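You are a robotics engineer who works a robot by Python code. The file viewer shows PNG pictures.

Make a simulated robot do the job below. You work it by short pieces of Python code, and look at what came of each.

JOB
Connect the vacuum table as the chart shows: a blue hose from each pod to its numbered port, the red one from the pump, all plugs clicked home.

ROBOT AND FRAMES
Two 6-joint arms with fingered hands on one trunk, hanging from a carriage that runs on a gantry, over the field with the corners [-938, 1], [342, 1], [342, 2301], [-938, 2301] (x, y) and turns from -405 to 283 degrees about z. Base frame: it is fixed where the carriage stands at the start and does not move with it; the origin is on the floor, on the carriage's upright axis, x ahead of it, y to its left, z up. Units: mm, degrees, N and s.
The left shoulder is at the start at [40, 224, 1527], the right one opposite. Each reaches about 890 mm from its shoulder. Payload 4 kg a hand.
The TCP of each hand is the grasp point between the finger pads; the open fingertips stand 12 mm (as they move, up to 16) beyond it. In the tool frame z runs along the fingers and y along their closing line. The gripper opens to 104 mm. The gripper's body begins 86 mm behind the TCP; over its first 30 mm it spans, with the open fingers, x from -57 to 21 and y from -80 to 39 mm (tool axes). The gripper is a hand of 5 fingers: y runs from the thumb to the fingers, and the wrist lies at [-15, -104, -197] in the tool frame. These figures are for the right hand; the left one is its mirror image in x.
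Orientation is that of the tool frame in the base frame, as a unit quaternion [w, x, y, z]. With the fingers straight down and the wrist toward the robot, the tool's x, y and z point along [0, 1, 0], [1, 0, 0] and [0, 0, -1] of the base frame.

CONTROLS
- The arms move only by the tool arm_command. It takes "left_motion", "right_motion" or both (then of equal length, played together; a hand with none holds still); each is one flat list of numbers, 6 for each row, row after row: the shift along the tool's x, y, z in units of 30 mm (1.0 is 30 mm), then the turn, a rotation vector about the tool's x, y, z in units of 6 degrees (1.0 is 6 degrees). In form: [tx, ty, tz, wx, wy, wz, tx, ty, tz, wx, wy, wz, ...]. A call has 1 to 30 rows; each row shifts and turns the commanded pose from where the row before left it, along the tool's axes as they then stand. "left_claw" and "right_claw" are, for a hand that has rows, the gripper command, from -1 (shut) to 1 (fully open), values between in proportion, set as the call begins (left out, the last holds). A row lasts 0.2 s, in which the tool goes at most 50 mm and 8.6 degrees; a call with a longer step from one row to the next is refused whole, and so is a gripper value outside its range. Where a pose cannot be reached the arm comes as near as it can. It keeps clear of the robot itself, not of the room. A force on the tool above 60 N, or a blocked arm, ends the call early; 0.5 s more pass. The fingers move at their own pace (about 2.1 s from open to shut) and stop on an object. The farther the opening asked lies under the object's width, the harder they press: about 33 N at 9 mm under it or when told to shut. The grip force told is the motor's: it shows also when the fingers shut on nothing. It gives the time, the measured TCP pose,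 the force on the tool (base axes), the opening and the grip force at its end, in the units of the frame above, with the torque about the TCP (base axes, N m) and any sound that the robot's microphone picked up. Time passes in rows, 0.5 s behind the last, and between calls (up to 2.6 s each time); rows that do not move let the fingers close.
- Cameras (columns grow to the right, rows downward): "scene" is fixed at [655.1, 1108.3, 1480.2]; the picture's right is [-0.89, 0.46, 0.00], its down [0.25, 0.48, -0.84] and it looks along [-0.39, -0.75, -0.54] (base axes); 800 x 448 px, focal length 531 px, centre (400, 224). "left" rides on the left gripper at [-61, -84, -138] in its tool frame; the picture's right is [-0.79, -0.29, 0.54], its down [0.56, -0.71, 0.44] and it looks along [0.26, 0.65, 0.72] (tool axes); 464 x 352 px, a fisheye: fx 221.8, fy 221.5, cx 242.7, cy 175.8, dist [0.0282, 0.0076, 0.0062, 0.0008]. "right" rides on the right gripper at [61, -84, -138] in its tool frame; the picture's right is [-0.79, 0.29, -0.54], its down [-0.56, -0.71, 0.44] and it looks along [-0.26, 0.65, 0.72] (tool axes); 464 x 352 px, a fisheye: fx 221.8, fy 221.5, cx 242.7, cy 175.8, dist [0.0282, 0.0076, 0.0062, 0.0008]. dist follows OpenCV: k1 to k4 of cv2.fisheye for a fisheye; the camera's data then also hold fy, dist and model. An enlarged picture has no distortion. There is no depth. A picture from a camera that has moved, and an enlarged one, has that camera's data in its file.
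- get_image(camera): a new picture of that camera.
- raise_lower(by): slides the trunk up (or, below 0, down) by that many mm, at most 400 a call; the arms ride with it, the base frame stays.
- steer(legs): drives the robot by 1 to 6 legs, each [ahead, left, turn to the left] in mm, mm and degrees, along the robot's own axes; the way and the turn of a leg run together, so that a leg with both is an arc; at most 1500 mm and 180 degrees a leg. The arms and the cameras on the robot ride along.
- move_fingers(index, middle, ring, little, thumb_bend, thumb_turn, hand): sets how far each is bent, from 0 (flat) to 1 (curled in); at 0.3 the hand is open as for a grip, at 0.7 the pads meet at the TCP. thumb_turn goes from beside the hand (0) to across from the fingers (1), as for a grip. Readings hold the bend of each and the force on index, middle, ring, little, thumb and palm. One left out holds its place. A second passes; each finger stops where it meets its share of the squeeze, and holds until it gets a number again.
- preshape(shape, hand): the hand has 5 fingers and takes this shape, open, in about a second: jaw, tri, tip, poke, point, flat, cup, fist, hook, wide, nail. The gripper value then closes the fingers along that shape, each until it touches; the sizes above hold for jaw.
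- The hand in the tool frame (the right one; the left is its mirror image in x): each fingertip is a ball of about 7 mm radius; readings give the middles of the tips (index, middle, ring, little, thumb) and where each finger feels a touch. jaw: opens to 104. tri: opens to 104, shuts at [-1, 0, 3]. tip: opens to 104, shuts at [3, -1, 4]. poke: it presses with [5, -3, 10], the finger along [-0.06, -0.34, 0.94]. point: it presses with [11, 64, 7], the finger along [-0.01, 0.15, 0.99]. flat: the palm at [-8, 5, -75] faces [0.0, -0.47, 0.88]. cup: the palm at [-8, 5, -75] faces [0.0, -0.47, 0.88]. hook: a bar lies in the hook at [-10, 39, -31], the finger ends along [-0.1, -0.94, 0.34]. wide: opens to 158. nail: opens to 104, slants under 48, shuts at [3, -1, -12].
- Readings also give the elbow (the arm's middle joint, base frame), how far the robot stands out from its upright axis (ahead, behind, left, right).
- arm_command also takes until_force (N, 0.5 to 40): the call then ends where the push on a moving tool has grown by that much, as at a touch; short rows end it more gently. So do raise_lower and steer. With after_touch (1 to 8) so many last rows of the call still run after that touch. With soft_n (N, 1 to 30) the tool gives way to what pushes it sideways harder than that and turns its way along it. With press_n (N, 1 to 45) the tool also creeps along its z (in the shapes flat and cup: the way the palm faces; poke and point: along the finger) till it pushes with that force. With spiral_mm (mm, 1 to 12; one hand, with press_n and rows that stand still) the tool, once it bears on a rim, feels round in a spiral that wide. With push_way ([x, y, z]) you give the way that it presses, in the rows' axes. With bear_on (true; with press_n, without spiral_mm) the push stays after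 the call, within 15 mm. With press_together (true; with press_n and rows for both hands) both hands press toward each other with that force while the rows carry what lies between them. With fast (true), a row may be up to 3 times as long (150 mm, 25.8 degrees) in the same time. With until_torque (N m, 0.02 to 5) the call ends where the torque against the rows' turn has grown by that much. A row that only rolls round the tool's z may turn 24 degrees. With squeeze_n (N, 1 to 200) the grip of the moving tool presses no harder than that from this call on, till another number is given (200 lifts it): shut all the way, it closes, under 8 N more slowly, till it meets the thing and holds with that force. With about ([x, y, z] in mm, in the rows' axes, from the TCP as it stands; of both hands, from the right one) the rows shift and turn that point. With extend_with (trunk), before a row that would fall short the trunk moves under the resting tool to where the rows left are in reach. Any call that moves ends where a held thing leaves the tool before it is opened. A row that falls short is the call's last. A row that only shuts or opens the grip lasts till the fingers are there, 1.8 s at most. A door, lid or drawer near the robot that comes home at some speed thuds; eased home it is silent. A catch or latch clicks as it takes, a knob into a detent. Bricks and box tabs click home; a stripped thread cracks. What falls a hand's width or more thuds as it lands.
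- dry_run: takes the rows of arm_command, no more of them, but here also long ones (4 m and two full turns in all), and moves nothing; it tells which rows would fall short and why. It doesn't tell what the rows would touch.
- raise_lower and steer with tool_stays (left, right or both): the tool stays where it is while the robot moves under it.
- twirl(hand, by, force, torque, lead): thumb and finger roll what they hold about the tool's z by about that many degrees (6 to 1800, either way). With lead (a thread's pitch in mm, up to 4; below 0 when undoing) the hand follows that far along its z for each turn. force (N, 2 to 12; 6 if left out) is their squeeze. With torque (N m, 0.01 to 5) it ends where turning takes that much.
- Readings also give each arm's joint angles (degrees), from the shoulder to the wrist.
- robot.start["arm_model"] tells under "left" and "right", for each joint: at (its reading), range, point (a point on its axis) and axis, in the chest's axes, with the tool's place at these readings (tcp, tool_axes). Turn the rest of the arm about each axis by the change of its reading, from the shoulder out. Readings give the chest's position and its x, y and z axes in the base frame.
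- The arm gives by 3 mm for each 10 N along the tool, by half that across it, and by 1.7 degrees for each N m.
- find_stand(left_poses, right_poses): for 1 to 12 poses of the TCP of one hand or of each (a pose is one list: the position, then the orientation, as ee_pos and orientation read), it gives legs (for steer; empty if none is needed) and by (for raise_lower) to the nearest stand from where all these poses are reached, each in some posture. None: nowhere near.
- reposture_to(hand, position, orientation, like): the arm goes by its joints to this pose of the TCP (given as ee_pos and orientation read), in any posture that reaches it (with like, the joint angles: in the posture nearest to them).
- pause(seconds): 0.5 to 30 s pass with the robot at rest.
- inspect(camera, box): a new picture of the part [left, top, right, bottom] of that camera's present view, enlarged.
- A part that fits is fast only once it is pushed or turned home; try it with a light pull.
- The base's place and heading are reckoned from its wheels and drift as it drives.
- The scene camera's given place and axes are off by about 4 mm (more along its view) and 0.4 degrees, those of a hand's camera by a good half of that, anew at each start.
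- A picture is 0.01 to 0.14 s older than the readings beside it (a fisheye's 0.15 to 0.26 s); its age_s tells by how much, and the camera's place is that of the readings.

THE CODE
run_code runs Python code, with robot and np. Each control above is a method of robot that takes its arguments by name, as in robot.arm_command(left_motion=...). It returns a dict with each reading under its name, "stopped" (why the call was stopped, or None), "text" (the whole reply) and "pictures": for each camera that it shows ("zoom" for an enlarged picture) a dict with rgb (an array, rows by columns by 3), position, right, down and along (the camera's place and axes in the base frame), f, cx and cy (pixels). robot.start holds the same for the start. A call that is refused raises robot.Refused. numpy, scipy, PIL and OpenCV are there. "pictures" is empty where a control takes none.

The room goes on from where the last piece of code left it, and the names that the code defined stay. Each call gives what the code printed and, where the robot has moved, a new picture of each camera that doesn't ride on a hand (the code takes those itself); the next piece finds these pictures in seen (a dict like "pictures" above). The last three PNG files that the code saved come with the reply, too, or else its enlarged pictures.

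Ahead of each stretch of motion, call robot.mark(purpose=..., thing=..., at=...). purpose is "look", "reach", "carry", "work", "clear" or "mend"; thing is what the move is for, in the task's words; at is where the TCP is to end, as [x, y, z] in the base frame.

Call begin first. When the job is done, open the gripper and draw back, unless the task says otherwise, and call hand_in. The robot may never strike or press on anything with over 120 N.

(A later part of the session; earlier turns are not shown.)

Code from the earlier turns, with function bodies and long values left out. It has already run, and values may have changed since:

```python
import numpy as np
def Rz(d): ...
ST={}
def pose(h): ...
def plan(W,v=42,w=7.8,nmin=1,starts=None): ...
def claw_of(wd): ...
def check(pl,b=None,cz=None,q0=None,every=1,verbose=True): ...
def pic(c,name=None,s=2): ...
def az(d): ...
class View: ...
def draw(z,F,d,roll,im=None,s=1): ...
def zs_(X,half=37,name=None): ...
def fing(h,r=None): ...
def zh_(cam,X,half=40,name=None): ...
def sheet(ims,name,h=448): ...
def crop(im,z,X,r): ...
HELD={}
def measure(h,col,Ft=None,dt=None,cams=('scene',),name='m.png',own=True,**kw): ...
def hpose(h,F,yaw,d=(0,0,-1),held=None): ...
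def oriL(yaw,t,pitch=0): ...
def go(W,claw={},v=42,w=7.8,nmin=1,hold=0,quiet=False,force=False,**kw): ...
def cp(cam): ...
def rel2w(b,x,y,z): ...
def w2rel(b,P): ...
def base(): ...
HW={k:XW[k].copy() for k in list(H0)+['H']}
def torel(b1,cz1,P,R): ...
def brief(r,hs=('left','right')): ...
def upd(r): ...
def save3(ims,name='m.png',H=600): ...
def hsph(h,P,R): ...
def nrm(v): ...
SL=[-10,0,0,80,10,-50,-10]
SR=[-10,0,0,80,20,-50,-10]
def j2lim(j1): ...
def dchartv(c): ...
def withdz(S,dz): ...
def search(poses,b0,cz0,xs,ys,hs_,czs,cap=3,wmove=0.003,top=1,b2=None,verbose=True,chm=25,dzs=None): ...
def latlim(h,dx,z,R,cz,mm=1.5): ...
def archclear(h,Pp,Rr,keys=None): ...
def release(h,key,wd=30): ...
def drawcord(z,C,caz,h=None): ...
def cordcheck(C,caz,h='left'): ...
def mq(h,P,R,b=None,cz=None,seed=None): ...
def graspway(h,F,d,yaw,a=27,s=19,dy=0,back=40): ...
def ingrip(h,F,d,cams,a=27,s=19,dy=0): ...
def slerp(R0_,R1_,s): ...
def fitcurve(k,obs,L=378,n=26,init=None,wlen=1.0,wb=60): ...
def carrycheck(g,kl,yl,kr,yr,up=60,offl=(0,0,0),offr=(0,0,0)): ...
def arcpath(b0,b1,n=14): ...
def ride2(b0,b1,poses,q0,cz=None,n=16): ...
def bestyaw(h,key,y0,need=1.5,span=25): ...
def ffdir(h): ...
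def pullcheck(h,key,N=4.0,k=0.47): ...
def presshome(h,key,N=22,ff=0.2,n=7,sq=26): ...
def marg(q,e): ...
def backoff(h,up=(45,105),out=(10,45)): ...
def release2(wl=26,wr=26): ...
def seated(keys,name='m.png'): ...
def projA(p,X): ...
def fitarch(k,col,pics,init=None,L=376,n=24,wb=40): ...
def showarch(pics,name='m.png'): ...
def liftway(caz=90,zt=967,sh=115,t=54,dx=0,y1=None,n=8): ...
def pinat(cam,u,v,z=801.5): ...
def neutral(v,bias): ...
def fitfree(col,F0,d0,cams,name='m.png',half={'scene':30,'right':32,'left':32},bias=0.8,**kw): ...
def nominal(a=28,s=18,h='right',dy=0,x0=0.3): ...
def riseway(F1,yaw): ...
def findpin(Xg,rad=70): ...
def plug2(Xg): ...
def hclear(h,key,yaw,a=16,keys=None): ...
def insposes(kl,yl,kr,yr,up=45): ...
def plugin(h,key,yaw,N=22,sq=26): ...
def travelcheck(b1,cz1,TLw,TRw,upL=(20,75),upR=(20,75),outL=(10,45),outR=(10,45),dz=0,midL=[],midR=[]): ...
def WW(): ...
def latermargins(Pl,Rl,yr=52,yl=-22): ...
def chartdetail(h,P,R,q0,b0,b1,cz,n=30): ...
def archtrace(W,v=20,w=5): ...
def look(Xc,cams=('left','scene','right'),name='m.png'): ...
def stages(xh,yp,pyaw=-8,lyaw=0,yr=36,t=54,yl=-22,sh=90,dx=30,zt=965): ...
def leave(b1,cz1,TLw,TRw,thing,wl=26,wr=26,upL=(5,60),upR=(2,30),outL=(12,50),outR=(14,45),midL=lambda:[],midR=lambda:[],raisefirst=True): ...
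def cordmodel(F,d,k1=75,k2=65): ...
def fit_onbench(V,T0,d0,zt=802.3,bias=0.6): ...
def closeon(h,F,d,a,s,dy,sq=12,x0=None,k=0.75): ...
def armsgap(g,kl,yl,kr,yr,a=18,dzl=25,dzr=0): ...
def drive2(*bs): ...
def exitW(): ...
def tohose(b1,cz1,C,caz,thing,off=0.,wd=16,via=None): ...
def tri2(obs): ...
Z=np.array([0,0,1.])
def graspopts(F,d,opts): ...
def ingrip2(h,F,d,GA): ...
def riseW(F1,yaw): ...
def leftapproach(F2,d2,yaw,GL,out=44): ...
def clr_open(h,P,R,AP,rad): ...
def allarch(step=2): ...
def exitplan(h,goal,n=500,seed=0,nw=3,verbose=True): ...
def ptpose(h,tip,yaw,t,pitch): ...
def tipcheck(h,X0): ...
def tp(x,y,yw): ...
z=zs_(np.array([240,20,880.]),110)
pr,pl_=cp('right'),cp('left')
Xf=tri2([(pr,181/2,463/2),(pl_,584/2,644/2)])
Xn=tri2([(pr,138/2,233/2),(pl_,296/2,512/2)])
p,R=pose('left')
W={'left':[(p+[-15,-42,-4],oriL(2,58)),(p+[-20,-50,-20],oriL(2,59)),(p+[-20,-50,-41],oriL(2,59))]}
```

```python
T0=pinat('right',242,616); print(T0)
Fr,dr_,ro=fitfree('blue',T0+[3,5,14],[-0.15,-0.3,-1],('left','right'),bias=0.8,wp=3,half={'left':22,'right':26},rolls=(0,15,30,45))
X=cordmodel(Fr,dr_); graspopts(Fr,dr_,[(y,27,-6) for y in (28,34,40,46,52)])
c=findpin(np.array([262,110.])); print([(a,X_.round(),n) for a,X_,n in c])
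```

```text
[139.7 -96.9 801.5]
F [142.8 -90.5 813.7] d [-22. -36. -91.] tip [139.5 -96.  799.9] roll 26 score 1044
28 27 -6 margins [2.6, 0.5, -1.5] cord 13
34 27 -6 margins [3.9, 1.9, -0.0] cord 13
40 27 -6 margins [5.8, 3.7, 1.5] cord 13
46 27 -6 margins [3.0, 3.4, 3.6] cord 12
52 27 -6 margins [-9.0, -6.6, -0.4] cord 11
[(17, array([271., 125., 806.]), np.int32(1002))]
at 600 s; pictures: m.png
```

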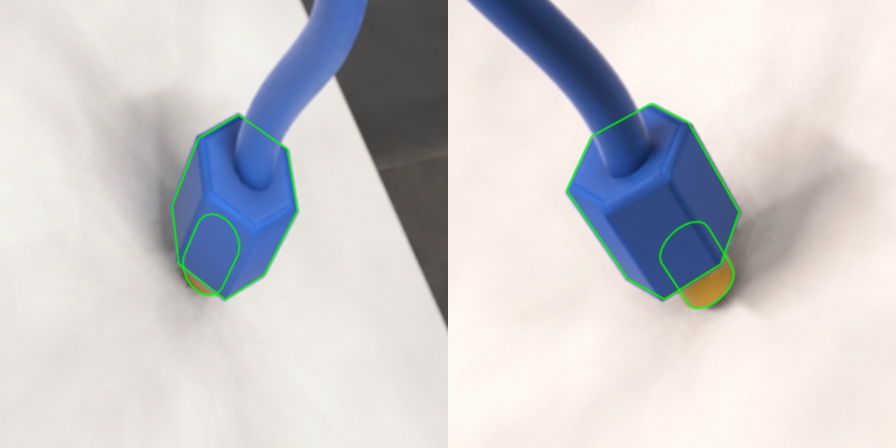

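```python
GA=(27,19,-6); Fr=Fr+[0,1,1.5]
G_=graspway('right',Fr,dr_,43,*GA); W={'right':G_}; pl=plan(W,v=20,w=5); check(pl)
robot.mark(purpose='reach',thing='blue hose plug for pod E',at=[float(x) for x in G_[-1][0]])
r=go(W,claw={'right':claw_of(38)},v=20,w=5,hold=1)
fits=ingrip2('right',Fr,dr_,GA)
```

```text
right ikerr 0.0 chart (133, 'fore', 13) qend [ 23. -11.   0.  45.  17. -67. -45.] maxdq 5.0 j2min -11.0 j6 -73.0 -67.0
14 rows, t 602.8
right pos [147.0, -84.5, 835.2] F [-0.3, 0.3, 0.0] M [0.02, 0.03, -0.02] w 38.3 g 0.0
right F [143.9 -91.4 816.5] d [-14. -26. -96.] roll 20 err [-1.8 -1.4 -3. ]
left F [142.  -90.7 815.7] d [-22. -37. -90.] roll 27 err [ 0.1  0.6 -0.9]
at 603 s; pictures: scene, m.png
```

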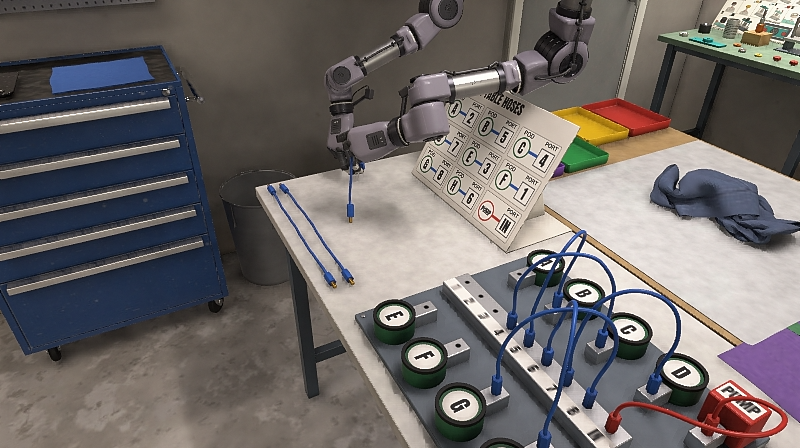

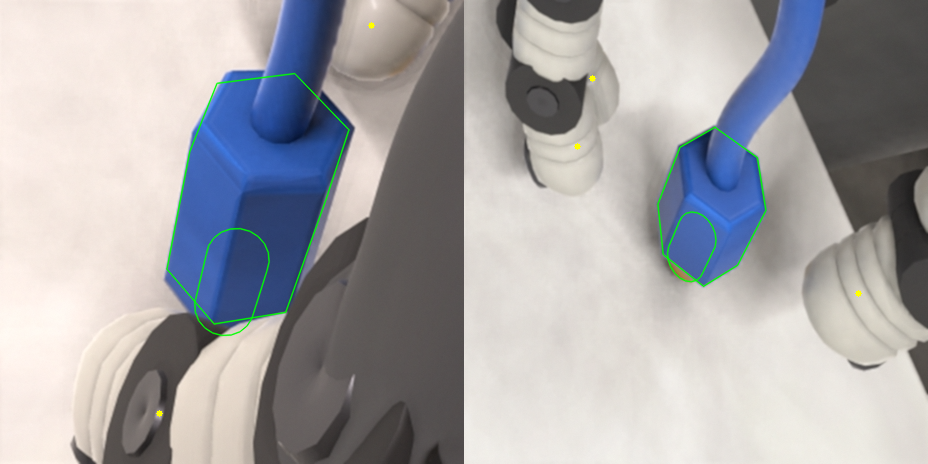

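```python
Fr=(fits[0][0]+fits[1][0])/2; dr_=nrm(fits[0][1]*0.3+fits[1][1]*0.7)
r=closeon('right',Fr,dr_,*GA,x0=1.2,k=0.8)
for F1,yaw in (([172,-88,1016],38),([180,-82,1016],42),([185,-85,1014],42)):
    pl=plan(riseW(F1,yaw),v=22,w=5); print(F1,[mq('right',P,R_) for P,R_ in zip(*pl['right'])])
look(pose('right')[0]-[0,0,5],cams=('left','right'))
```

```text
shift [-1.3  0.1 -1.5]
right pos [149.7, -85.0, 836.2] F [-0.2, -0.6, 1.0] M [0.0, -0.03, -0.02] w 11.4 g 11.5
right bend [0.67, 0.7, 0.98, 0.99, 0.65, 1.0] ff [5.1, 4.7, 0.0, 0.0, 8.8, 0.0] tips [6.6, 12.7, 2.8] [0.0, -12.0, 2.7] touch [[5.1, 7.9, 1.7], [-5.8, 5.0, 8.7], None, None, [2.2, -7.3, 3.7]]
[172, -88, 1016] [2.6, 2.4, 2.1, 2.1, 2.4, 3.3, 4.3, 5.2, 5.7, 5.9, 5.9, 5.6, 5.4]
[180, -82, 1016] [2.6, 2.4, 2.2, 2.1, 2.4, 3.2, 4.2, 5.1, 5.5, 5.7, 5.5, 5.1, 4.9]
[185, -85, 1014] [2.6, 2.4, 2.1, 2.1, 2.5, 3.4, 4.5, 5.4, 5.9, 6.1, 6.0, 5.6, 5.5]
at 605 s; pictures: scene, m.png
```

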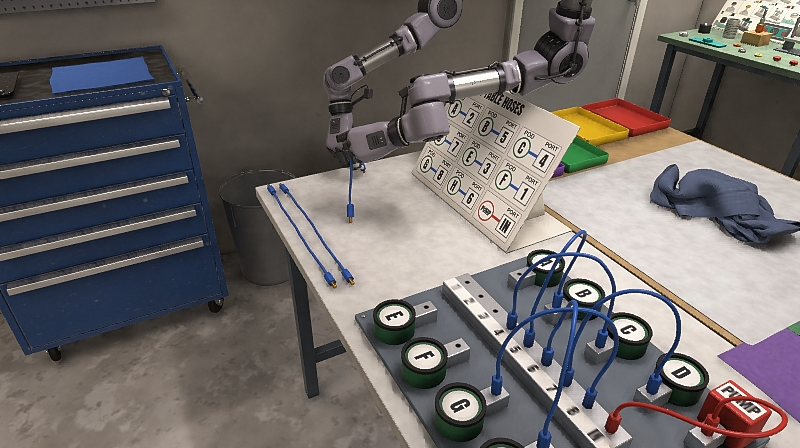

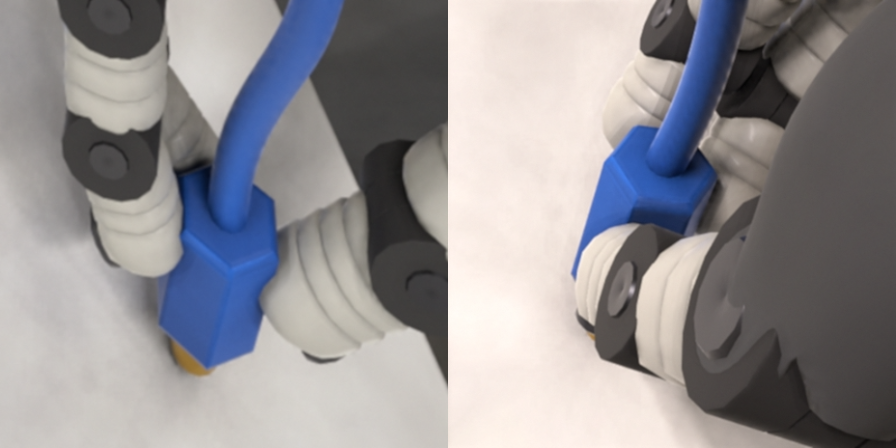

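```python
W=riseW([174,-73,1014],41); pl=plan(W,v=22,w=5); check(pl); print([mq('right',P,R_) for P,R_ in zip(*pl['right'])])
robot.mark(purpose='carry',thing='blue hose plug for pod E',at=[float(x) for x in W['right'][-1][0]])
r=go(W,v=22,w=5); fing('right',r)
z=zs_(np.array([220,50,900.]),110); save3([z['rgb']],'m.png',600); pic('left','l.png',2)
```

```text
right ikerr 0.0 chart (109, 'wrist', 12) qend [ 12.  -8.   0.  97.  37. -94. -38.] maxdq 6.0 j2min -11.0 j6 -94.0 -68.0
[2.6, 2.4, 2.3, 2.1, 2.2, 2.7, 3.5, 4.2, 4.5, 4.4, 4.0, 3.5, 3.2]
12 rows, t 607.6
right pos [174.4, -74.1, 1035.9] F [0.0, 0.5, -0.4] M [-0.01, -0.03, 0.0] w 10.2 g 11.7
right bend [0.67, 0.7, 1.0, 1.0, 0.65, 1.0] ff [5.7, 4.6, 0.0, 0.0, 9.2, 0.1] tips [6.6, 12.7, 2.8] [1.9, -11.9, 2.1] touch [[5.6, 8.2, 1.4], [-5.7, 3.5, 7.7], None, None, [2.1, -6.2, 4.1]]
at 608 s; pictures: scene, m.png, l.png
```

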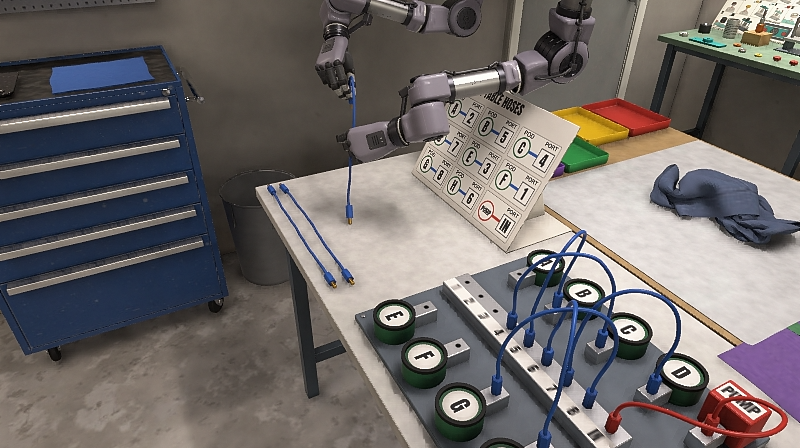

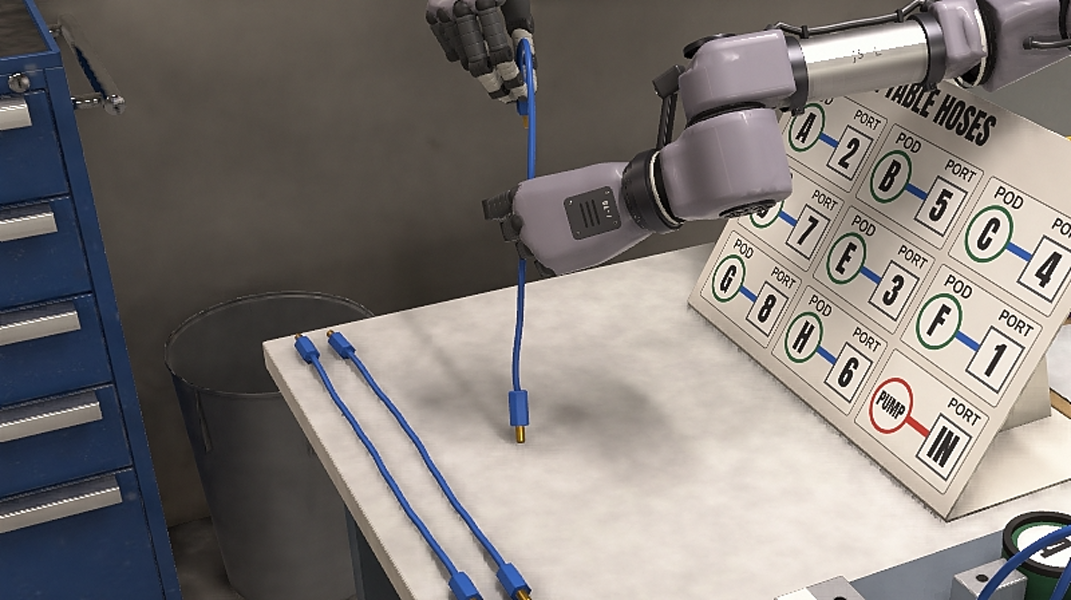

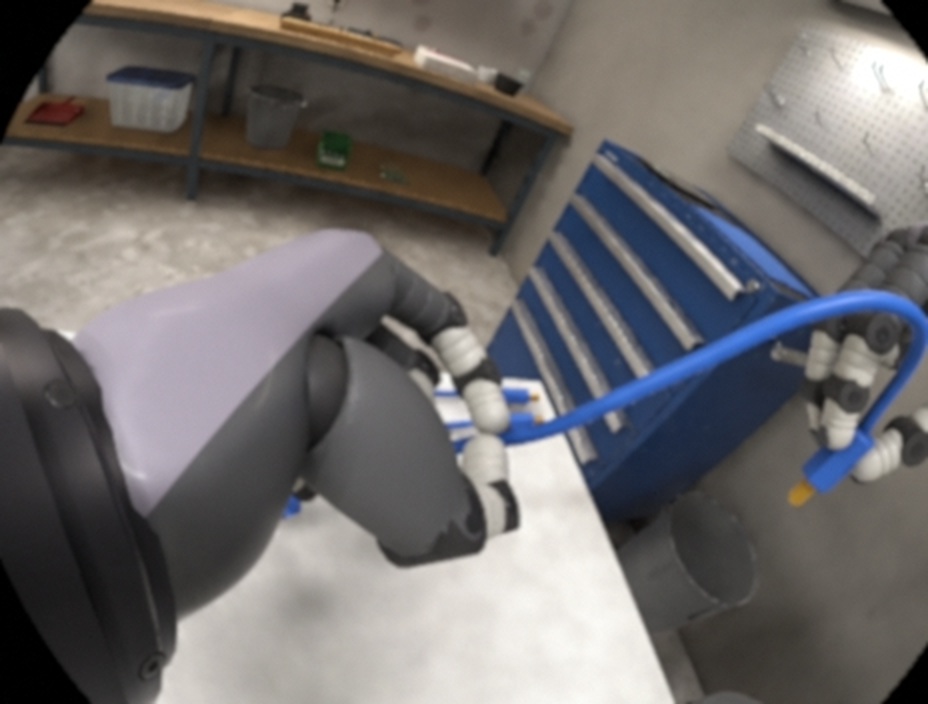

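```python
robot.mark(purpose='reach',thing='blue hose plug for port 3',at=[265.,120.,838.])
r=upd(robot.preshape(shape='tri',hand='left')); brief(r); fing('right',r)
def plug3(Xg):
    c=findpin(np.array(Xg,float)); print([(a,X_.round(),n) for a,X_,n in c]); T=c[0][1]
    F0=T+[0,0,9]; zs=zs_(F0+[0,0,5],22); zr=zh_('right',F0+[0,0,7],24); d0=nrm([0.15,0.25,-1])
    Fs,ds,ro,sc=fit_onbench([neutral(View(zs,'blue',F0+[0,0,7],42),0.6)],T[:2]+[1,2],d0,801.5); print('scene',Fs,np.round(ds*100))
    Fh,dh,ro2,sc=fit_onbench([neutral(View(zr,'blue',F0+[0,0,7],42),0.6)],(Fs+ds*15)[:2]-[3,2],ds,801.5); print('right',Fh,np.round(dh*100))
    sheet([crop(draw(zs,Fs,ds,ro),zs,Fs-7*ds,38),crop(draw(zr,Fh,dh,ro2),zr,Fh-7*dh,38)],'m.png'); return (Fs,ds),(Fh,dh)
f2=plug3([270,125]); F2,d2=f2[0]
for a in (25,29):
    print(a,[(yaw,[mq('left',*g,seed=SL) for g in graspway('left',F2,d2,yaw,a,20,-4,back=45)]) for yaw in (-35,-28,-21)])
```

```text
left pos [228.7, 46.4, 967.1] F [0.0, -0.7, -0.4] M [0.03, 0.0, -0.05] w 94.5 g 0.0
right pos [174.4, -74.3, 1035.7] F [-0.4, -0.1, -0.3] M [-0.03, 0.02, -0.01] w 8.4 g 11.6
right bend [0.66, 0.7, 1.0, 1.0, 0.66, 1.0] ff [6.3, 5.0, 0.0, 0.0, 10.4, 0.1] tips [7.1, 13.0, 3.8] [0.7, -12.1, 3.4] touch [[6.3, 7.6, 2.1], [-5.8, 3.3, 6.5], None, None, [0.5, -7.1, 3.5]]
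[(30, array([293., 107., 806.]), np.int32(1137))]
scene [294.6 105.6 814.4] [ -3.  53. -85.]
right [285.1 109.7 813.4] [ -2.  62. -78.]
25 [(-35, [3.9, 2.4, 2.0]), (-28, [3.1, 1.7, 0.1]), (-21, [1.1, -0.1, -1.4])]
29 [(-35, [3.8, 2.4, 2.2]), (-28, [4.5, 2.8, 1.2]), (-21, [2.2, 0.8, -0.6])]
at 609 s; pictures: scene, m.png
```

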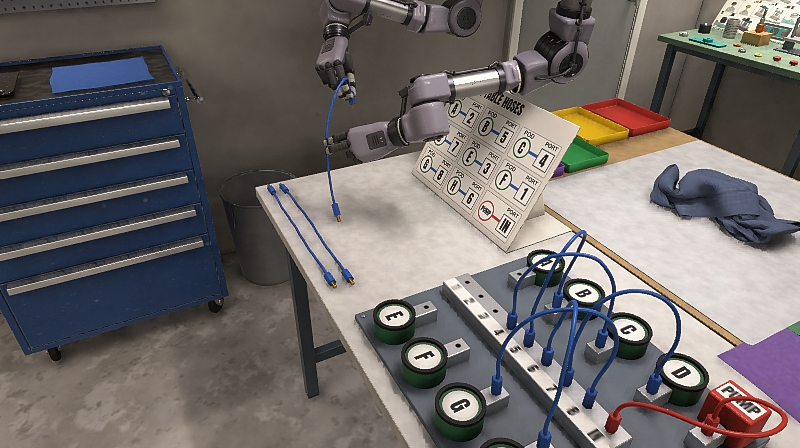

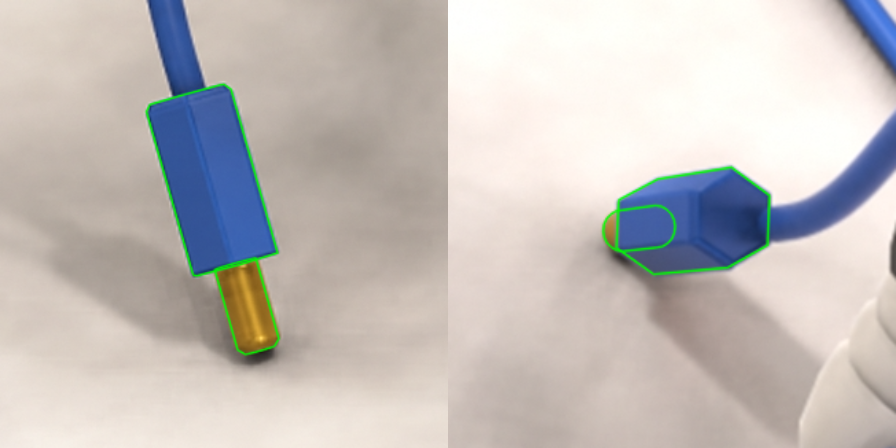

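```python
f2=plug3([290,110]); pic('left','l.png',2); pic('right','r.png',2)
```

```text
[(5, array([293., 107., 806.]), np.int32(1146))]
scene [294.6 105.6 814.4] [ -3.  53. -85.]
right [285.  109.5 813.5] [ -2.  62. -79.]
at 609 s; pictures: m.png, l.png, r.png
```

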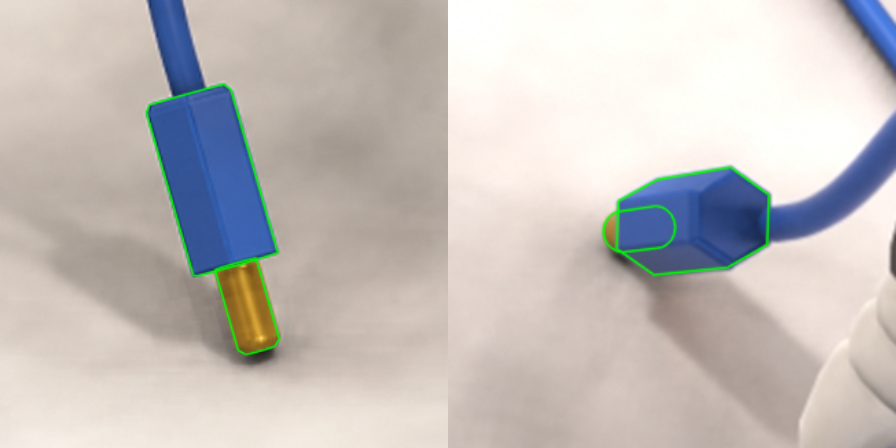

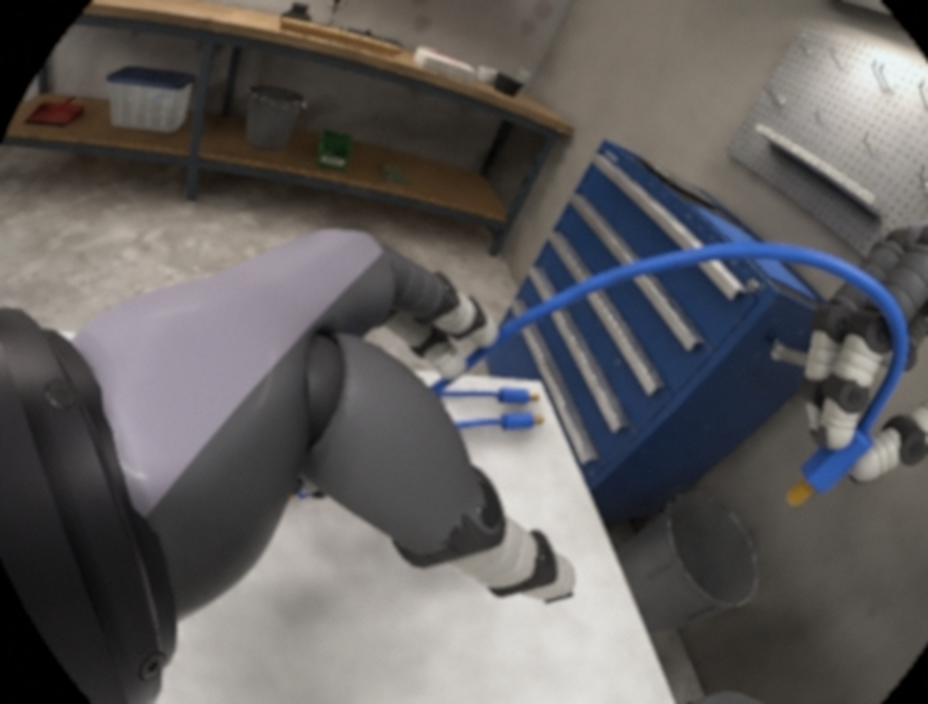

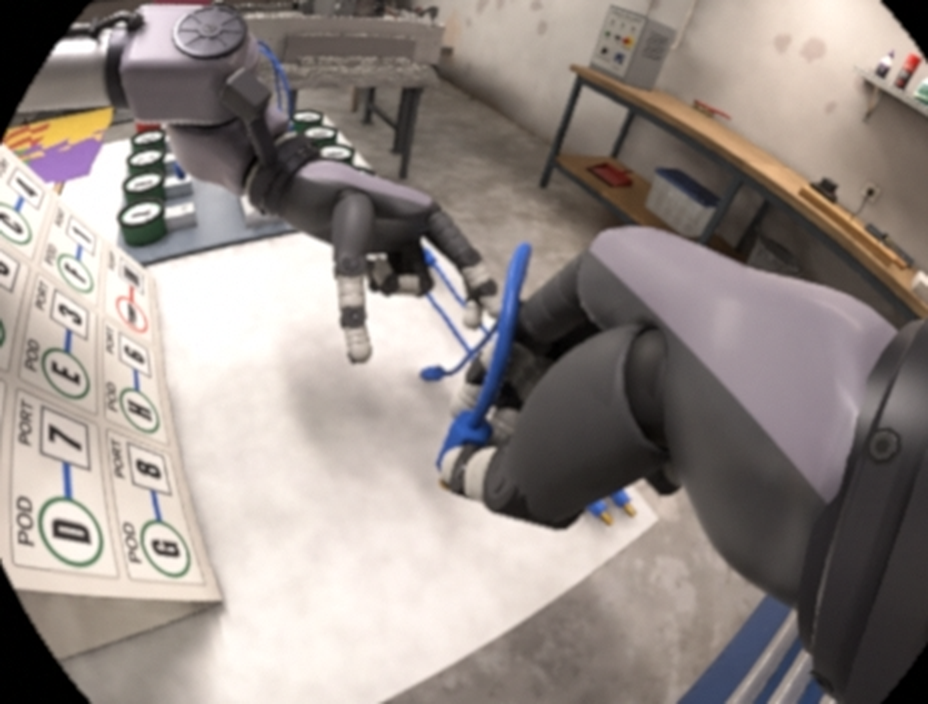

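```python
F2=np.array([290.5,106.5,814.2]); d2=nrm([-0.02,0.56,-0.83]); GL=(29,20,-6)
print([(yaw,[mq('left',*g,seed=SL) for g in graspway('left',F2,d2,yaw,*GL,back=45)]) for yaw in (-35,-31,-27)])
c,rr=hsph('left',*graspway('left',F2,d2,-31,*GL)[-1]); print('lowest',(c[:,2]-rr).min())
def leftapproach(F2,d2,yaw,GL,o1=None):
    p,R=pose('left'); G_=graspway('left',F2,d2,yaw,*GL,back=45); o=nrm(np.r_[G_[0][1][:2,0],0])
    WL=[(p+(o*44 if o1 is None else np.array(o1))+[0,0,-22],slerp(R,G_[0][1],0.25))]+G_; pl=plan({'left':WL},v=22,w=5); check(pl)
    r=go({'left':WL},claw={'left':claw_of(38)},v=22,w=5,hold=1)
    return ingrip2('left',F2,d2,GL)
fits=leftapproach(F2,d2,-31,GL,o1=[10,48,0])
```

```text
[(-35, [4.9, 3.5, 1.5]), (-31, [3.9, 2.2, 0.4]), (-27, [2.6, 1.0, -0.7])]
lowest 821.6874201370081
left ikerr 0.0 chart (29, 'elbow', 0) qend [ 25. -13.   0.  36. -14. -36.  -2.] maxdq 10.0 j2min -13.0 j6 -53.0 -36.0
19 rows, t 613.7
left pos [292.2, 93.3, 833.4] F [-0.1, -0.6, -0.8] M [0.02, 0.02, 0.0] w 38.9 g 0.0
left F [291.  107.  815.5] d [ 28.  36. -89.] roll 32 err [ 3.3 -8.8 -1.8]
right F [291.6 108.4 814.6] d [ 32.  46. -83.] roll 36 err [ 2.6 -8.4  0.3]
at 614 s; pictures: scene, m.png
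```

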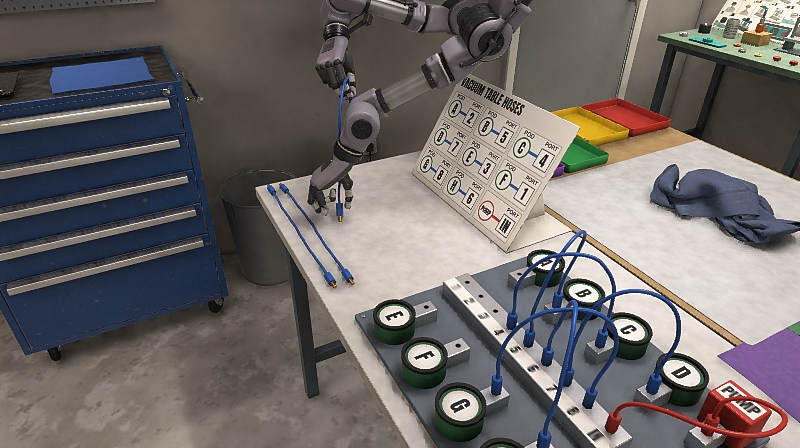

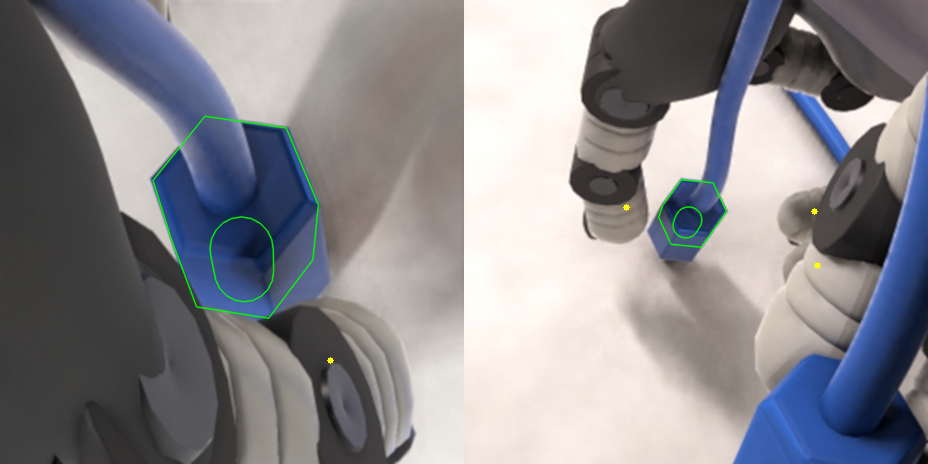

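```python
F0,d0=fits[0]; zs=zs_(F0-5*d0,22); zl=zh_('left',F0-7*d0,30)
Fs,ds,ro,sc=fit_onbench([neutral(View(zs,'blue',F0-7*d0,42),0.6)],(F0+d0*15)[:2],d0,801.5); print('scene',Fs,np.round(ds*100))
Fl,dl,ro2,sc=fit_onbench([neutral(View(zl,'blue',F0-7*d0,42),0.6)],(F0+d0*15)[:2]+[0,-2],nrm([0.2,0.35,-0.9]),801.5); print('left',Fl,np.round(dl*100))
sheet([crop(draw(zs,Fs,ds,ro),zs,Fs-7*ds,38),crop(draw(zl,Fl,dl,ro2),zl,Fl-7*dl,38)],'m.png')
for a in (26,29): print([(yaw,mq('left',*graspway('left',Fl,dl,yaw,a,20,-2)[-1])) for yaw in (-35,-31,-27)])
```

```text
scene [290.1 108.6 815.5] [ 16.  35. -92.]
left [291.3 107.1 815. ] [ 28.  36. -89.]
[(-35, 0.8), (-31, 0.1), (-27, -0.5)]
[(-35, 2.1), (-31, 1.4), (-27, 0.8)]
at 614 s; pictures: m.png
```

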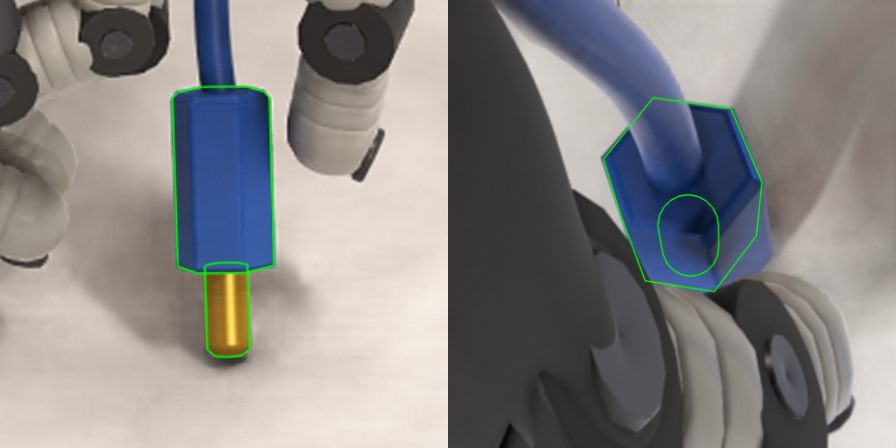

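```python
F2=np.array([289.2,106.3,815.3]); d2=nrm([0.2,0.33,-0.92]); GL=(27,20,-3)
Pg,Rg=hpose('left',F2,-32,d2,held=nominal(27,20,'left',-3,-0.8)); print(mq('left',Pg,Rg))
r=go({'left':[(Pg,Rg)]},v=8,w=4.5)
fits=ingrip2('left',F2,d2,GL)
```

```text
2.0
5 rows, t 615.1
left pos [283.8, 99.4, 837.2] F [-0.5, -0.4, 0.2] M [-0.01, -0.04, 0.0] w 38.9 g 0.2
left F [288.8 107.4 816.2] d [ 22.  28. -94.] roll 33 err [ 2.9 -0.8 -1.5]
right F [288.  107.1 815.9] d [ 18.  37. -91.] roll 28 err [ 1.2  0.1 -0.5]
at 615 s; pictures: scene, m.png
```

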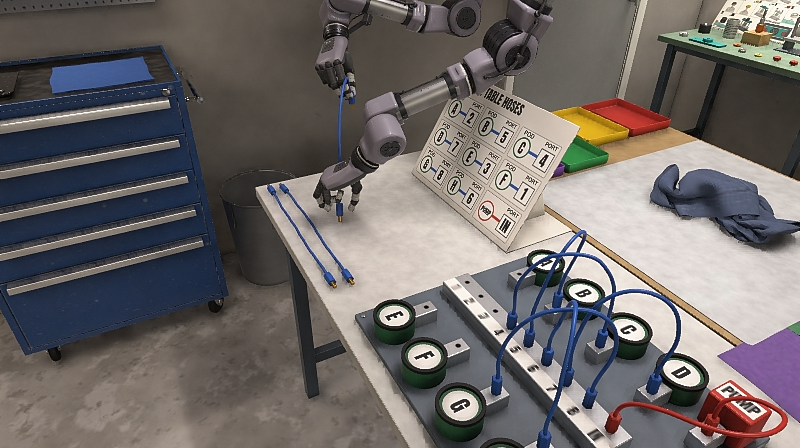

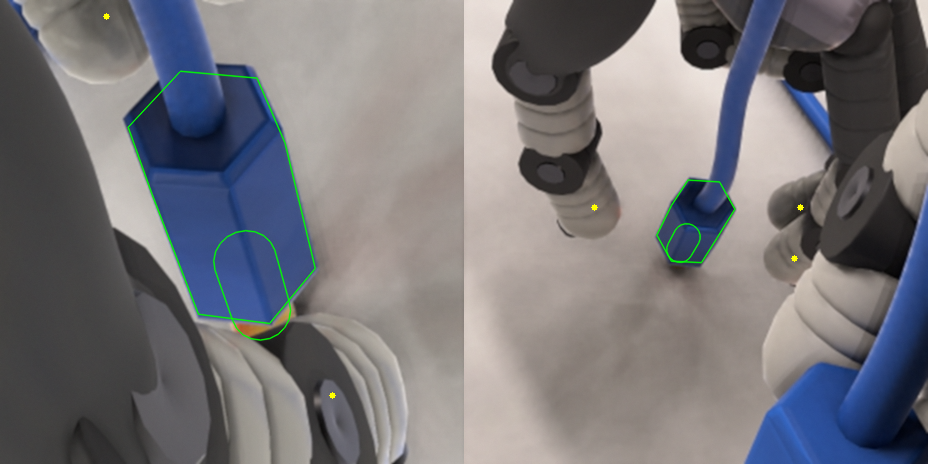

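```python
F2=(fits[0][0]+fits[1][0])/2; d2=nrm(fits[0][1]+fits[1][1])
r=closeon('left',F2,d2,*GL,x0=-0.6,k=0.8)
look(pose('left')[0]-[0,0,8])
for a in (20,10):
    print('a',a,'L at p3',[(y,hclear('left','p3',y,a)) for y in range(0,135,15)])
    print('a',a,'R at E',[(y,hclear('right','E',y,a)[0]) for y in range(60,190,15)])
```

```text
shift [ 0.9 -0.3 -0.8]
left pos [284.1, 100.5, 837.3] F [0.7, 0.1, 1.5] M [0.03, -0.04, -0.01] w 8.7 g 8.5
left bend [0.67, 0.68, 0.97, 0.98, 0.66, 1.0] ff [2.9, 4.6, 0.0, 0.0, 7.7, 0.0] tips [-5.4, 10.5, 4.4] [-0.8, -13.1, 3.6] touch [[-4.6, 7.2, 3.0], [6.6, 5.9, 5.3], None, None, [-0.4, -7.9, 3.3]]
a 20 L at p3 [(0, (-37, 'B')), (15, (-22, 'B')), (30, (-11, 'C')), (45, (-4, 'C')), (60, (-3, 'C')), (75, (2, 'C')), (90, (3, 'C')), (105, (4, 'C')), (120, (8, 'C'))]
a 20 R at E [(60, 124), (75, 119), (90, 116), (105, 112), (120, 109), (135, 107), (150, 102), (165, 100), (180, 87)]
a 10 L at p3 [(0, (-17, 'B')), (15, (-16, 'C')), (30, (-9, 'C')), (45, (-1, 'C')), (60, (0, 'C')), (75, (1, 'C')), (90, (4, 'C')), (105, (1, 'C')), (120, (4, 'C'))]
a 10 R at E [(60, 121), (75, 116), (90, 111), (105, 108), (120, 107), (135, 107), (150, 104), (165, 104), (180, 94)]
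at 617 s; pictures: scene, m.png
```

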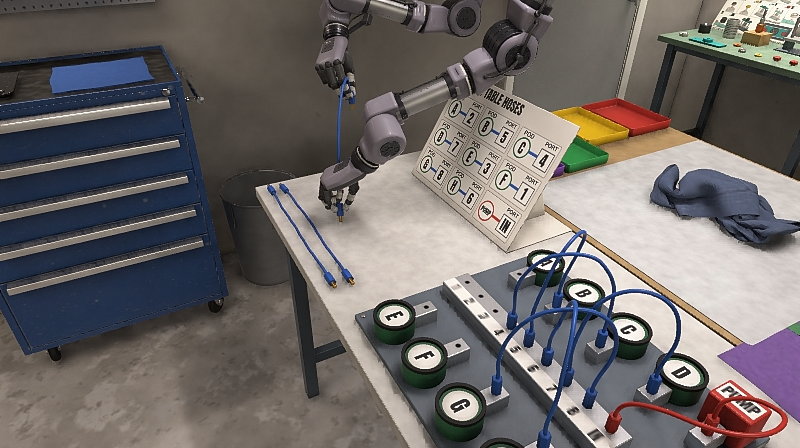

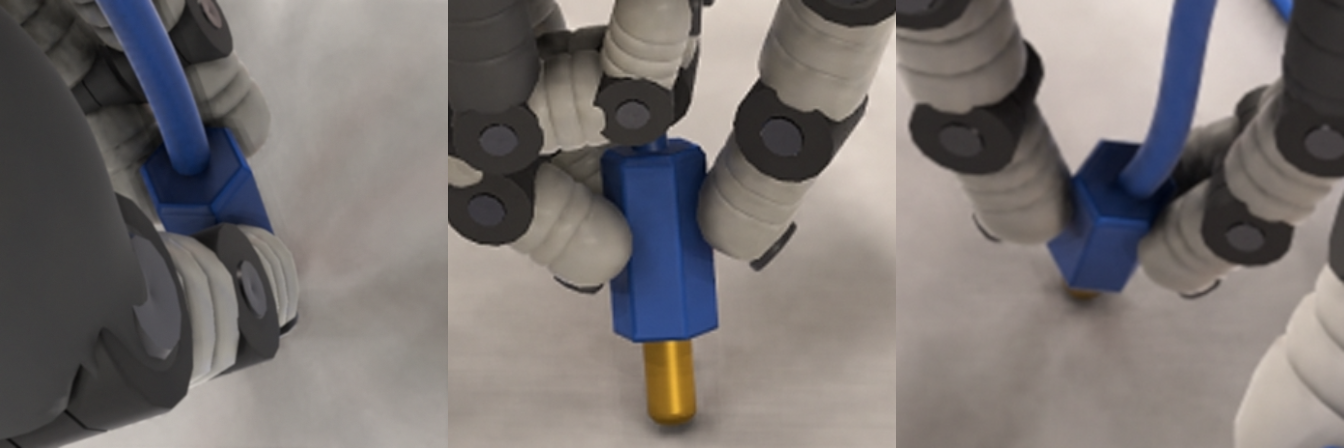

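```python
cz=ST['chest position'][2]
for yl,yr in ((60,120),(68,125),(68,135),(75,135),(75,145),(82,145)):
    print('==',yl,yr,end=' ')
    g=search(insposes('p3',yl,'E',yr),base(),cz,np.arange(115,336,20),np.arange(5,200,20),np.arange(80,125,5),[1490,1505,1535,1565,1595],verbose=False)
    if g is not None: print('   arms',armsgap(g,'p3',yl,'E',yr))
```

```text
== 60 120 stand [ 155.   25.   80. 1535.] margins [ 3.2  1.9 -0.8  1.   1.2 -1.5] chart 127 arch 60
   arms (69, 'index', 'index')
== 68 125 stand [ 195.   25.   85. 1535.] margins [ 4.1  0.3 -2.3  3.7  1.  -1.7] chart 119 arch 77
   arms (67, 'thumb', 'index')
== 68 135 stand [ 235.   25.   90. 1535.] margins [-0.9  1.3 -1.3  1.6  2.  -0.7] chart 119 arch 70
   arms (62, 'thumb', 'index')
== 75 135 stand [ 275.   25.   95. 1535.] margins [-2.1  0.3 -2.1  5.   0.9 -1.6] chart 116 arch 86
   arms (59, 'thumb', 'index')
== 75 145 stand [ 295.    5.   95. 1505.] margins [ 3.2  2.2 -0.5  1.   1.  -1.6] chart 116 arch 90
   arms (56, 'thumb', 'index')
== 82 145 stand [ 335.    5.  100. 1505.] margins [ 0.9  1.5 -1.   4.2  0.5 -2.2] chart 117 arch 99
   arms (53, 'thumb', 'index')
at 617 s; pictures: none, as the robot has not moved
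```

```python
yl,yr=64,130
g=search(insposes('p3',yl,'E',yr),base(),cz,np.arange(135,300,10),np.arange(5,80,10),np.arange(77.5,98,2.5),[1490,1505,1520,1535])
b1=(g[0],max(g[1],8),g[2]); cz1=g[3]; via=(-20,78,38)
EL=hpose('left',HW['p3']+[4,-45,62],yl); ER=hpose('right',HW['E']+[8,-30,62],yr)
czD=max(cz,cz1)
A={'left':torel(b1,cz1,*EL),'right':torel(b1,cz1,*ER)}; print({h:A[h][0] for h in A},cz,cz1)
pL,RL=pose('left'); W={'left':[(pL+[0,6,35],RL),A['left']],'right':[A['right']]}
pl=plan(W,v=22,w=5); q=check(pl); print({h:min(mq(h,P,R_) for P,R_ in zip(*pl[h])) for h in pl})
def ridevia(bs,A,q,cz_=None):
    b=base(); dz=0 if cz_ is None else cz_-ST['chest position'][2]; prev=b
    for nb in bs:
        A2={h:(rel2w(prev,*w2rel(b,A[h][0]))+[0,0,dz],Rz(prev[2]-b[2])@A[h][1]) for h in A}; ride2(prev,nb,A2,q,cz=cz_); prev=nb
ridevia([via,b1],A,q,czD)
```

```text
stand [ 195.   25.   85. 1535.] margins [ 2.3  1.5 -1.1 -1.2  2.1 -0.5] chart 123 arch 66
    left [ 30  -5  29  55 -37 -51]
    left [ 16 -10  60  27 -44 -30]
    left [ 17 -13  53  18 -35 -30]
    right [ 34  -5  22  55 -52 -69]
    right [ 16  -9  62  36 -61 -52]
    right [ 14 -12  60  31 -53 -56]
{'left': array([234.3,  46.6, 896.6]), 'right': array([172.3, -54.8, 895.6])} 1505.8 1535.0
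left ikerr 0.0 chart (65, 'elbow', 8) qend [  9. -11.   0.  73.  27. -53. -26.] maxdq 5.0 j2min -11.0 j6 -53.0 -34.0
right ikerr 0.0 chart (108, 'wrist', 0) qend [ 11.  -7.   0.  72.  40. -68. -49.] maxdq 4.0 j2min -8.0 j6 -94.0 -68.0
arms (64, 'index', 'index', 9)
{'left': -0.1, 'right': 3.1}
left chart 90 arches (132, 'C', 'hand') path [[234, 47], [289, 131], [325, 226], [340, 326], [333, 427]]
right chart 133 arches (325, 'C', 'hand') path [[172, -55], [251, 19], [311, 108], [352, 208], [370, 314]]
base min y 57 max x -20
left chart 134 arches (40, 'C', 'hand') path [[333, 427], [303, 462], [266, 490], [225, 510], [181, 521]]
right chart 234 arches (141, 'C', 'hand') path [[370, 314], [362, 359], [345, 401], [320, 439], [288, 471]]
base min y 21 max x 195
at 617 s; pictures: none, as the robot has not moved
```

```python
cz1=1528.; b1=(197,24,85)
EL=hpose('left',HW['p3']+[-6,-42,56],yl-3); ER=hpose('right',HW['E']+[12,-28,60],yr)
A={'left':torel(b1,cz1,*EL),'right':torel(b1,cz1,*ER)}
pL,RL=pose('left'); W={'left':[(pL+[0,6,30],RL),A['left']],'right':[A['right']]}
pl=plan(W,v=22,w=5); q=check(pl); print({h:min(mq(h,P,R_) for P,R_ in zip(*pl[h])) for h in pl}); ridevia([via,b1],A,q,cz1)
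robot.mark(purpose='carry',thing='blue hose for pod E and port 3',at=[float(x) for x in EL[0]])
r=go(W,v=22,w=5); fing('left',r); fing('right',r)
r=upd(robot.raise_lower(by=float(cz1-ST['chest position'][2])))
r=drive2(via,b1); fing('left',r); fing('right',r)
HELD['right']=(*nominal(24,20,'right',-5,2),0.)
F,d=measure('right','blue',cams=('left','scene'),bias=0.3,wp=4,name='m.png')
F,d=measure('left','blue',cams=('right','scene'),bias=0.3,wp=4,name='a.png')
```

```text
left ikerr 0.0 chart (68, 'elbow', 6) qend [ 10.  -9.   0.  72.  31. -55. -29.] maxdq 6.0 j2min -10.0 j6 -55.0 -34.0
right ikerr 0.0 chart (108, 'wrist', 0) qend [ 11.  -7.   0.  72.  40. -69. -48.] maxdq 4.0 j2min -8.0 j6 -94.0 -69.0
arms (74, 'index', 'index', 8)
{'left': 1.0, 'right': 3.1}
left chart 89 arches (113, 'C', 'hand') path [[240, 58], [292, 144], [325, 239], [337, 338], [327, 438]]
right chart 128 arches (326, 'C', 'hand') path [[175, -57], [254, 17], [315, 107], [355, 207], [373, 314]]
base min y 57 max x -20
left chart 128 arches (32, 'C', 'hand') path [[327, 438], [296, 471], [258, 497], [216, 515], [170, 524]]
right chart 231 arches (142, 'C', 'hand') path [[373, 314], [366, 359], [349, 402], [324, 440], [292, 473]]
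base min y 20 max x 197
8 rows, t 619.2
left pos [239.4, 58.8, 899.3] F [0.7, -0.1, -0.4] M [-0.05, 0.01, 0.01] w 8.7 g 12.1
right pos [173.9, -57.0, 900.8] F [-0.4, -0.4, -0.1] M [-0.02, 0.01, 0.0] w 7.3 g 11.8
left bend [0.68, 0.68, 1.0, 1.0, 0.66, 1.0] ff [5.0, 6.9, 0.0, 0.0, 11.9, 0.0] tips [-6.4, 11.3, 3.7] [-0.8, -13.1, 3.6] touch [[-4.9, 6.8, 1.6], [6.9, 4.3, 5.8], None, None, [-0.4, -8.8, 3.5]]
right bend [0.66, 0.7, 1.0, 1.0, 0.66, 1.0] ff [5.6, 5.0, 0.0, 0.0, 10.0, 0.0] tips [7.0, 11.6, 3.7] [1.3, -11.8, 3.1] touch [[5.2, 7.9, 2.9], [-6.0, 2.9, 5.5], None, None, [2.0, -6.7, 4.4]]
left pos [157.2, 524.1, 921.3] F [0.0, 0.1, 0.6] M [0.01, -0.01, 0.01] w 9.3 g 12.5
right pos [281.9, 474.0, 923.2] F [0.7, 0.8, -0.9] M [0.02, 0.02, -0.02] w 7.2 g 11.7
t 625.2 base [192.7, 26.8, 85.9] [193.8, 25.1, 1529.5]
left bend [0.69, 0.69, 1.0, 1.0, 0.65, 1.0] ff [3.6, 8.6, 0.1, 0.0, 11.8, 0.0] tips [-6.0, 9.3, 3.8] [0.3, -12.7, 2.9] touch [[-4.8, 5.2, 2.6], [7.1, 4.4, 6.6], None, None, [-0.3, -8.0, 2.2]]
right bend [0.66, 0.7, 1.0, 1.0, 0.67, 1.0] ff [5.8, 4.8, 0.1, 0.1, 9.8, 0.0] tips [7.0, 11.6, 3.7] [1.3, -11.8, 3.1] touch [[6.2, 7.9, 2.9], [-6.7, 2.8, 6.1], None, None, [2.0, -7.4, 4.2]]
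right F [276.1 469.4 897.7] d [ -8. -11. -99.] tip [274.8 467.8 882.7] | tool F [-3.  -2.2 26.3] d [-26. -13.  96.] a=15.2 roll 64 score 803
left F [159.  522.1 897.7] d [  8. -10. -99.] tip [160.3 520.6 882.6] | tool F [ 7.  -2.2 22.6] d [ 28. -11.  95.] a=16.2 roll -2 score 990
at 625 s; pictures: scene, m.png, a.png
```

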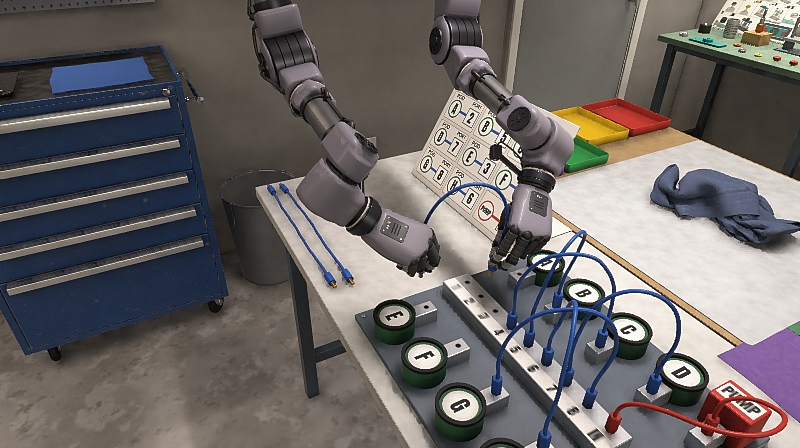

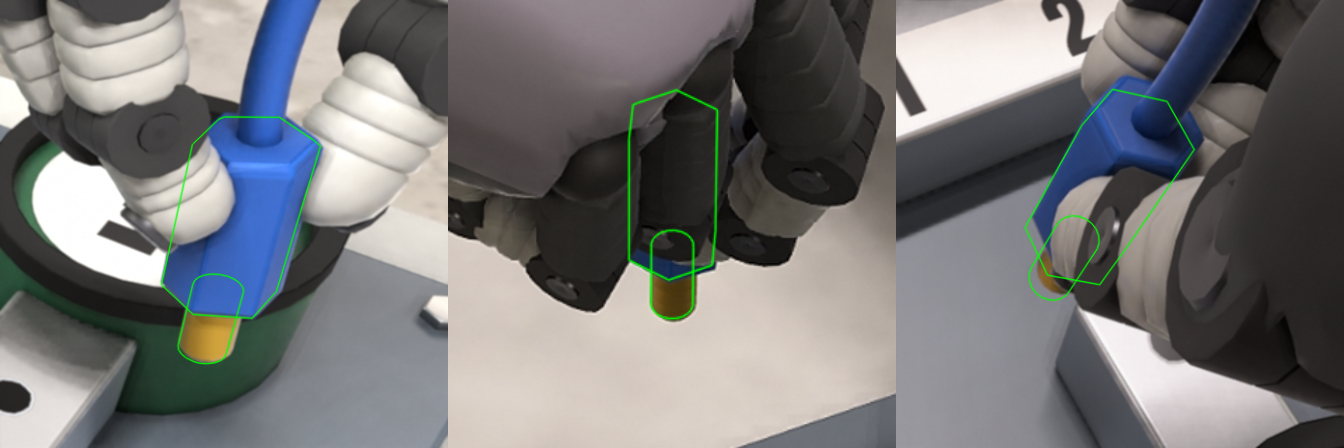

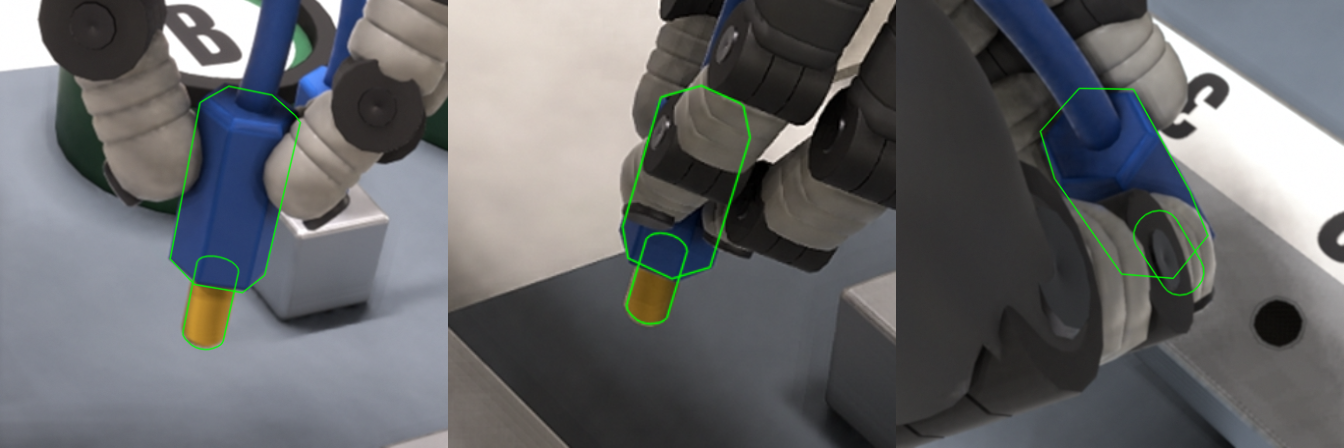

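```python
def yawtable(h,key,ys):
    for y in ys:
        o=[]
        for dz in (24,14,0,-7):
            P,R=hpose(h,HW[key]+[0,0,dz],y); o.append((mq(h,P,R),archclear(h,[P],[R])[0]))
        c,rr=hsph(h,*hpose(h,HW[key],y)); print(h,y,o,'lowest',round((c[:,2]-rr).min()))
yawtable('right','E',(120,126,132,138)); yawtable('left','p3',(48,54,60,66,72))
```

```text
right 120 [(0.8, 113), (1.2, 113), (1.7, 113), (2.1, 113)] lowest 854
right 126 [(2.1, 113), (2.5, 112), (3.3, 112), (3.7, 112)] lowest 854
right 132 [(3.4, 112), (3.9, 112), (4.6, 112), (5.1, 112)] lowest 854
right 138 [(4.7, 111), (5.1, 111), (6.2, 111), (5.5, 111)] lowest 854
left 48 [(5.9, 0), (4.8, -1), (1.6, -1), (-2.9, -1)] lowest 851
left 54 [(3.8, -2), (4.7, -2), (4.3, -2), (2.9, -2)] lowest 851
left 60 [(1.8, -2), (2.5, -2), (3.8, -2), (4.6, -2)] lowest 851
left 66 [(0.0, -1), (0.6, -2), (1.6, -1), (2.3, -1)] lowest 851
left 72 [(-1.8, 1), (-1.2, 1), (-0.3, 1), (0.1, 1)] lowest 851
at 625 s; pictures: none, as the robot has not moved
```

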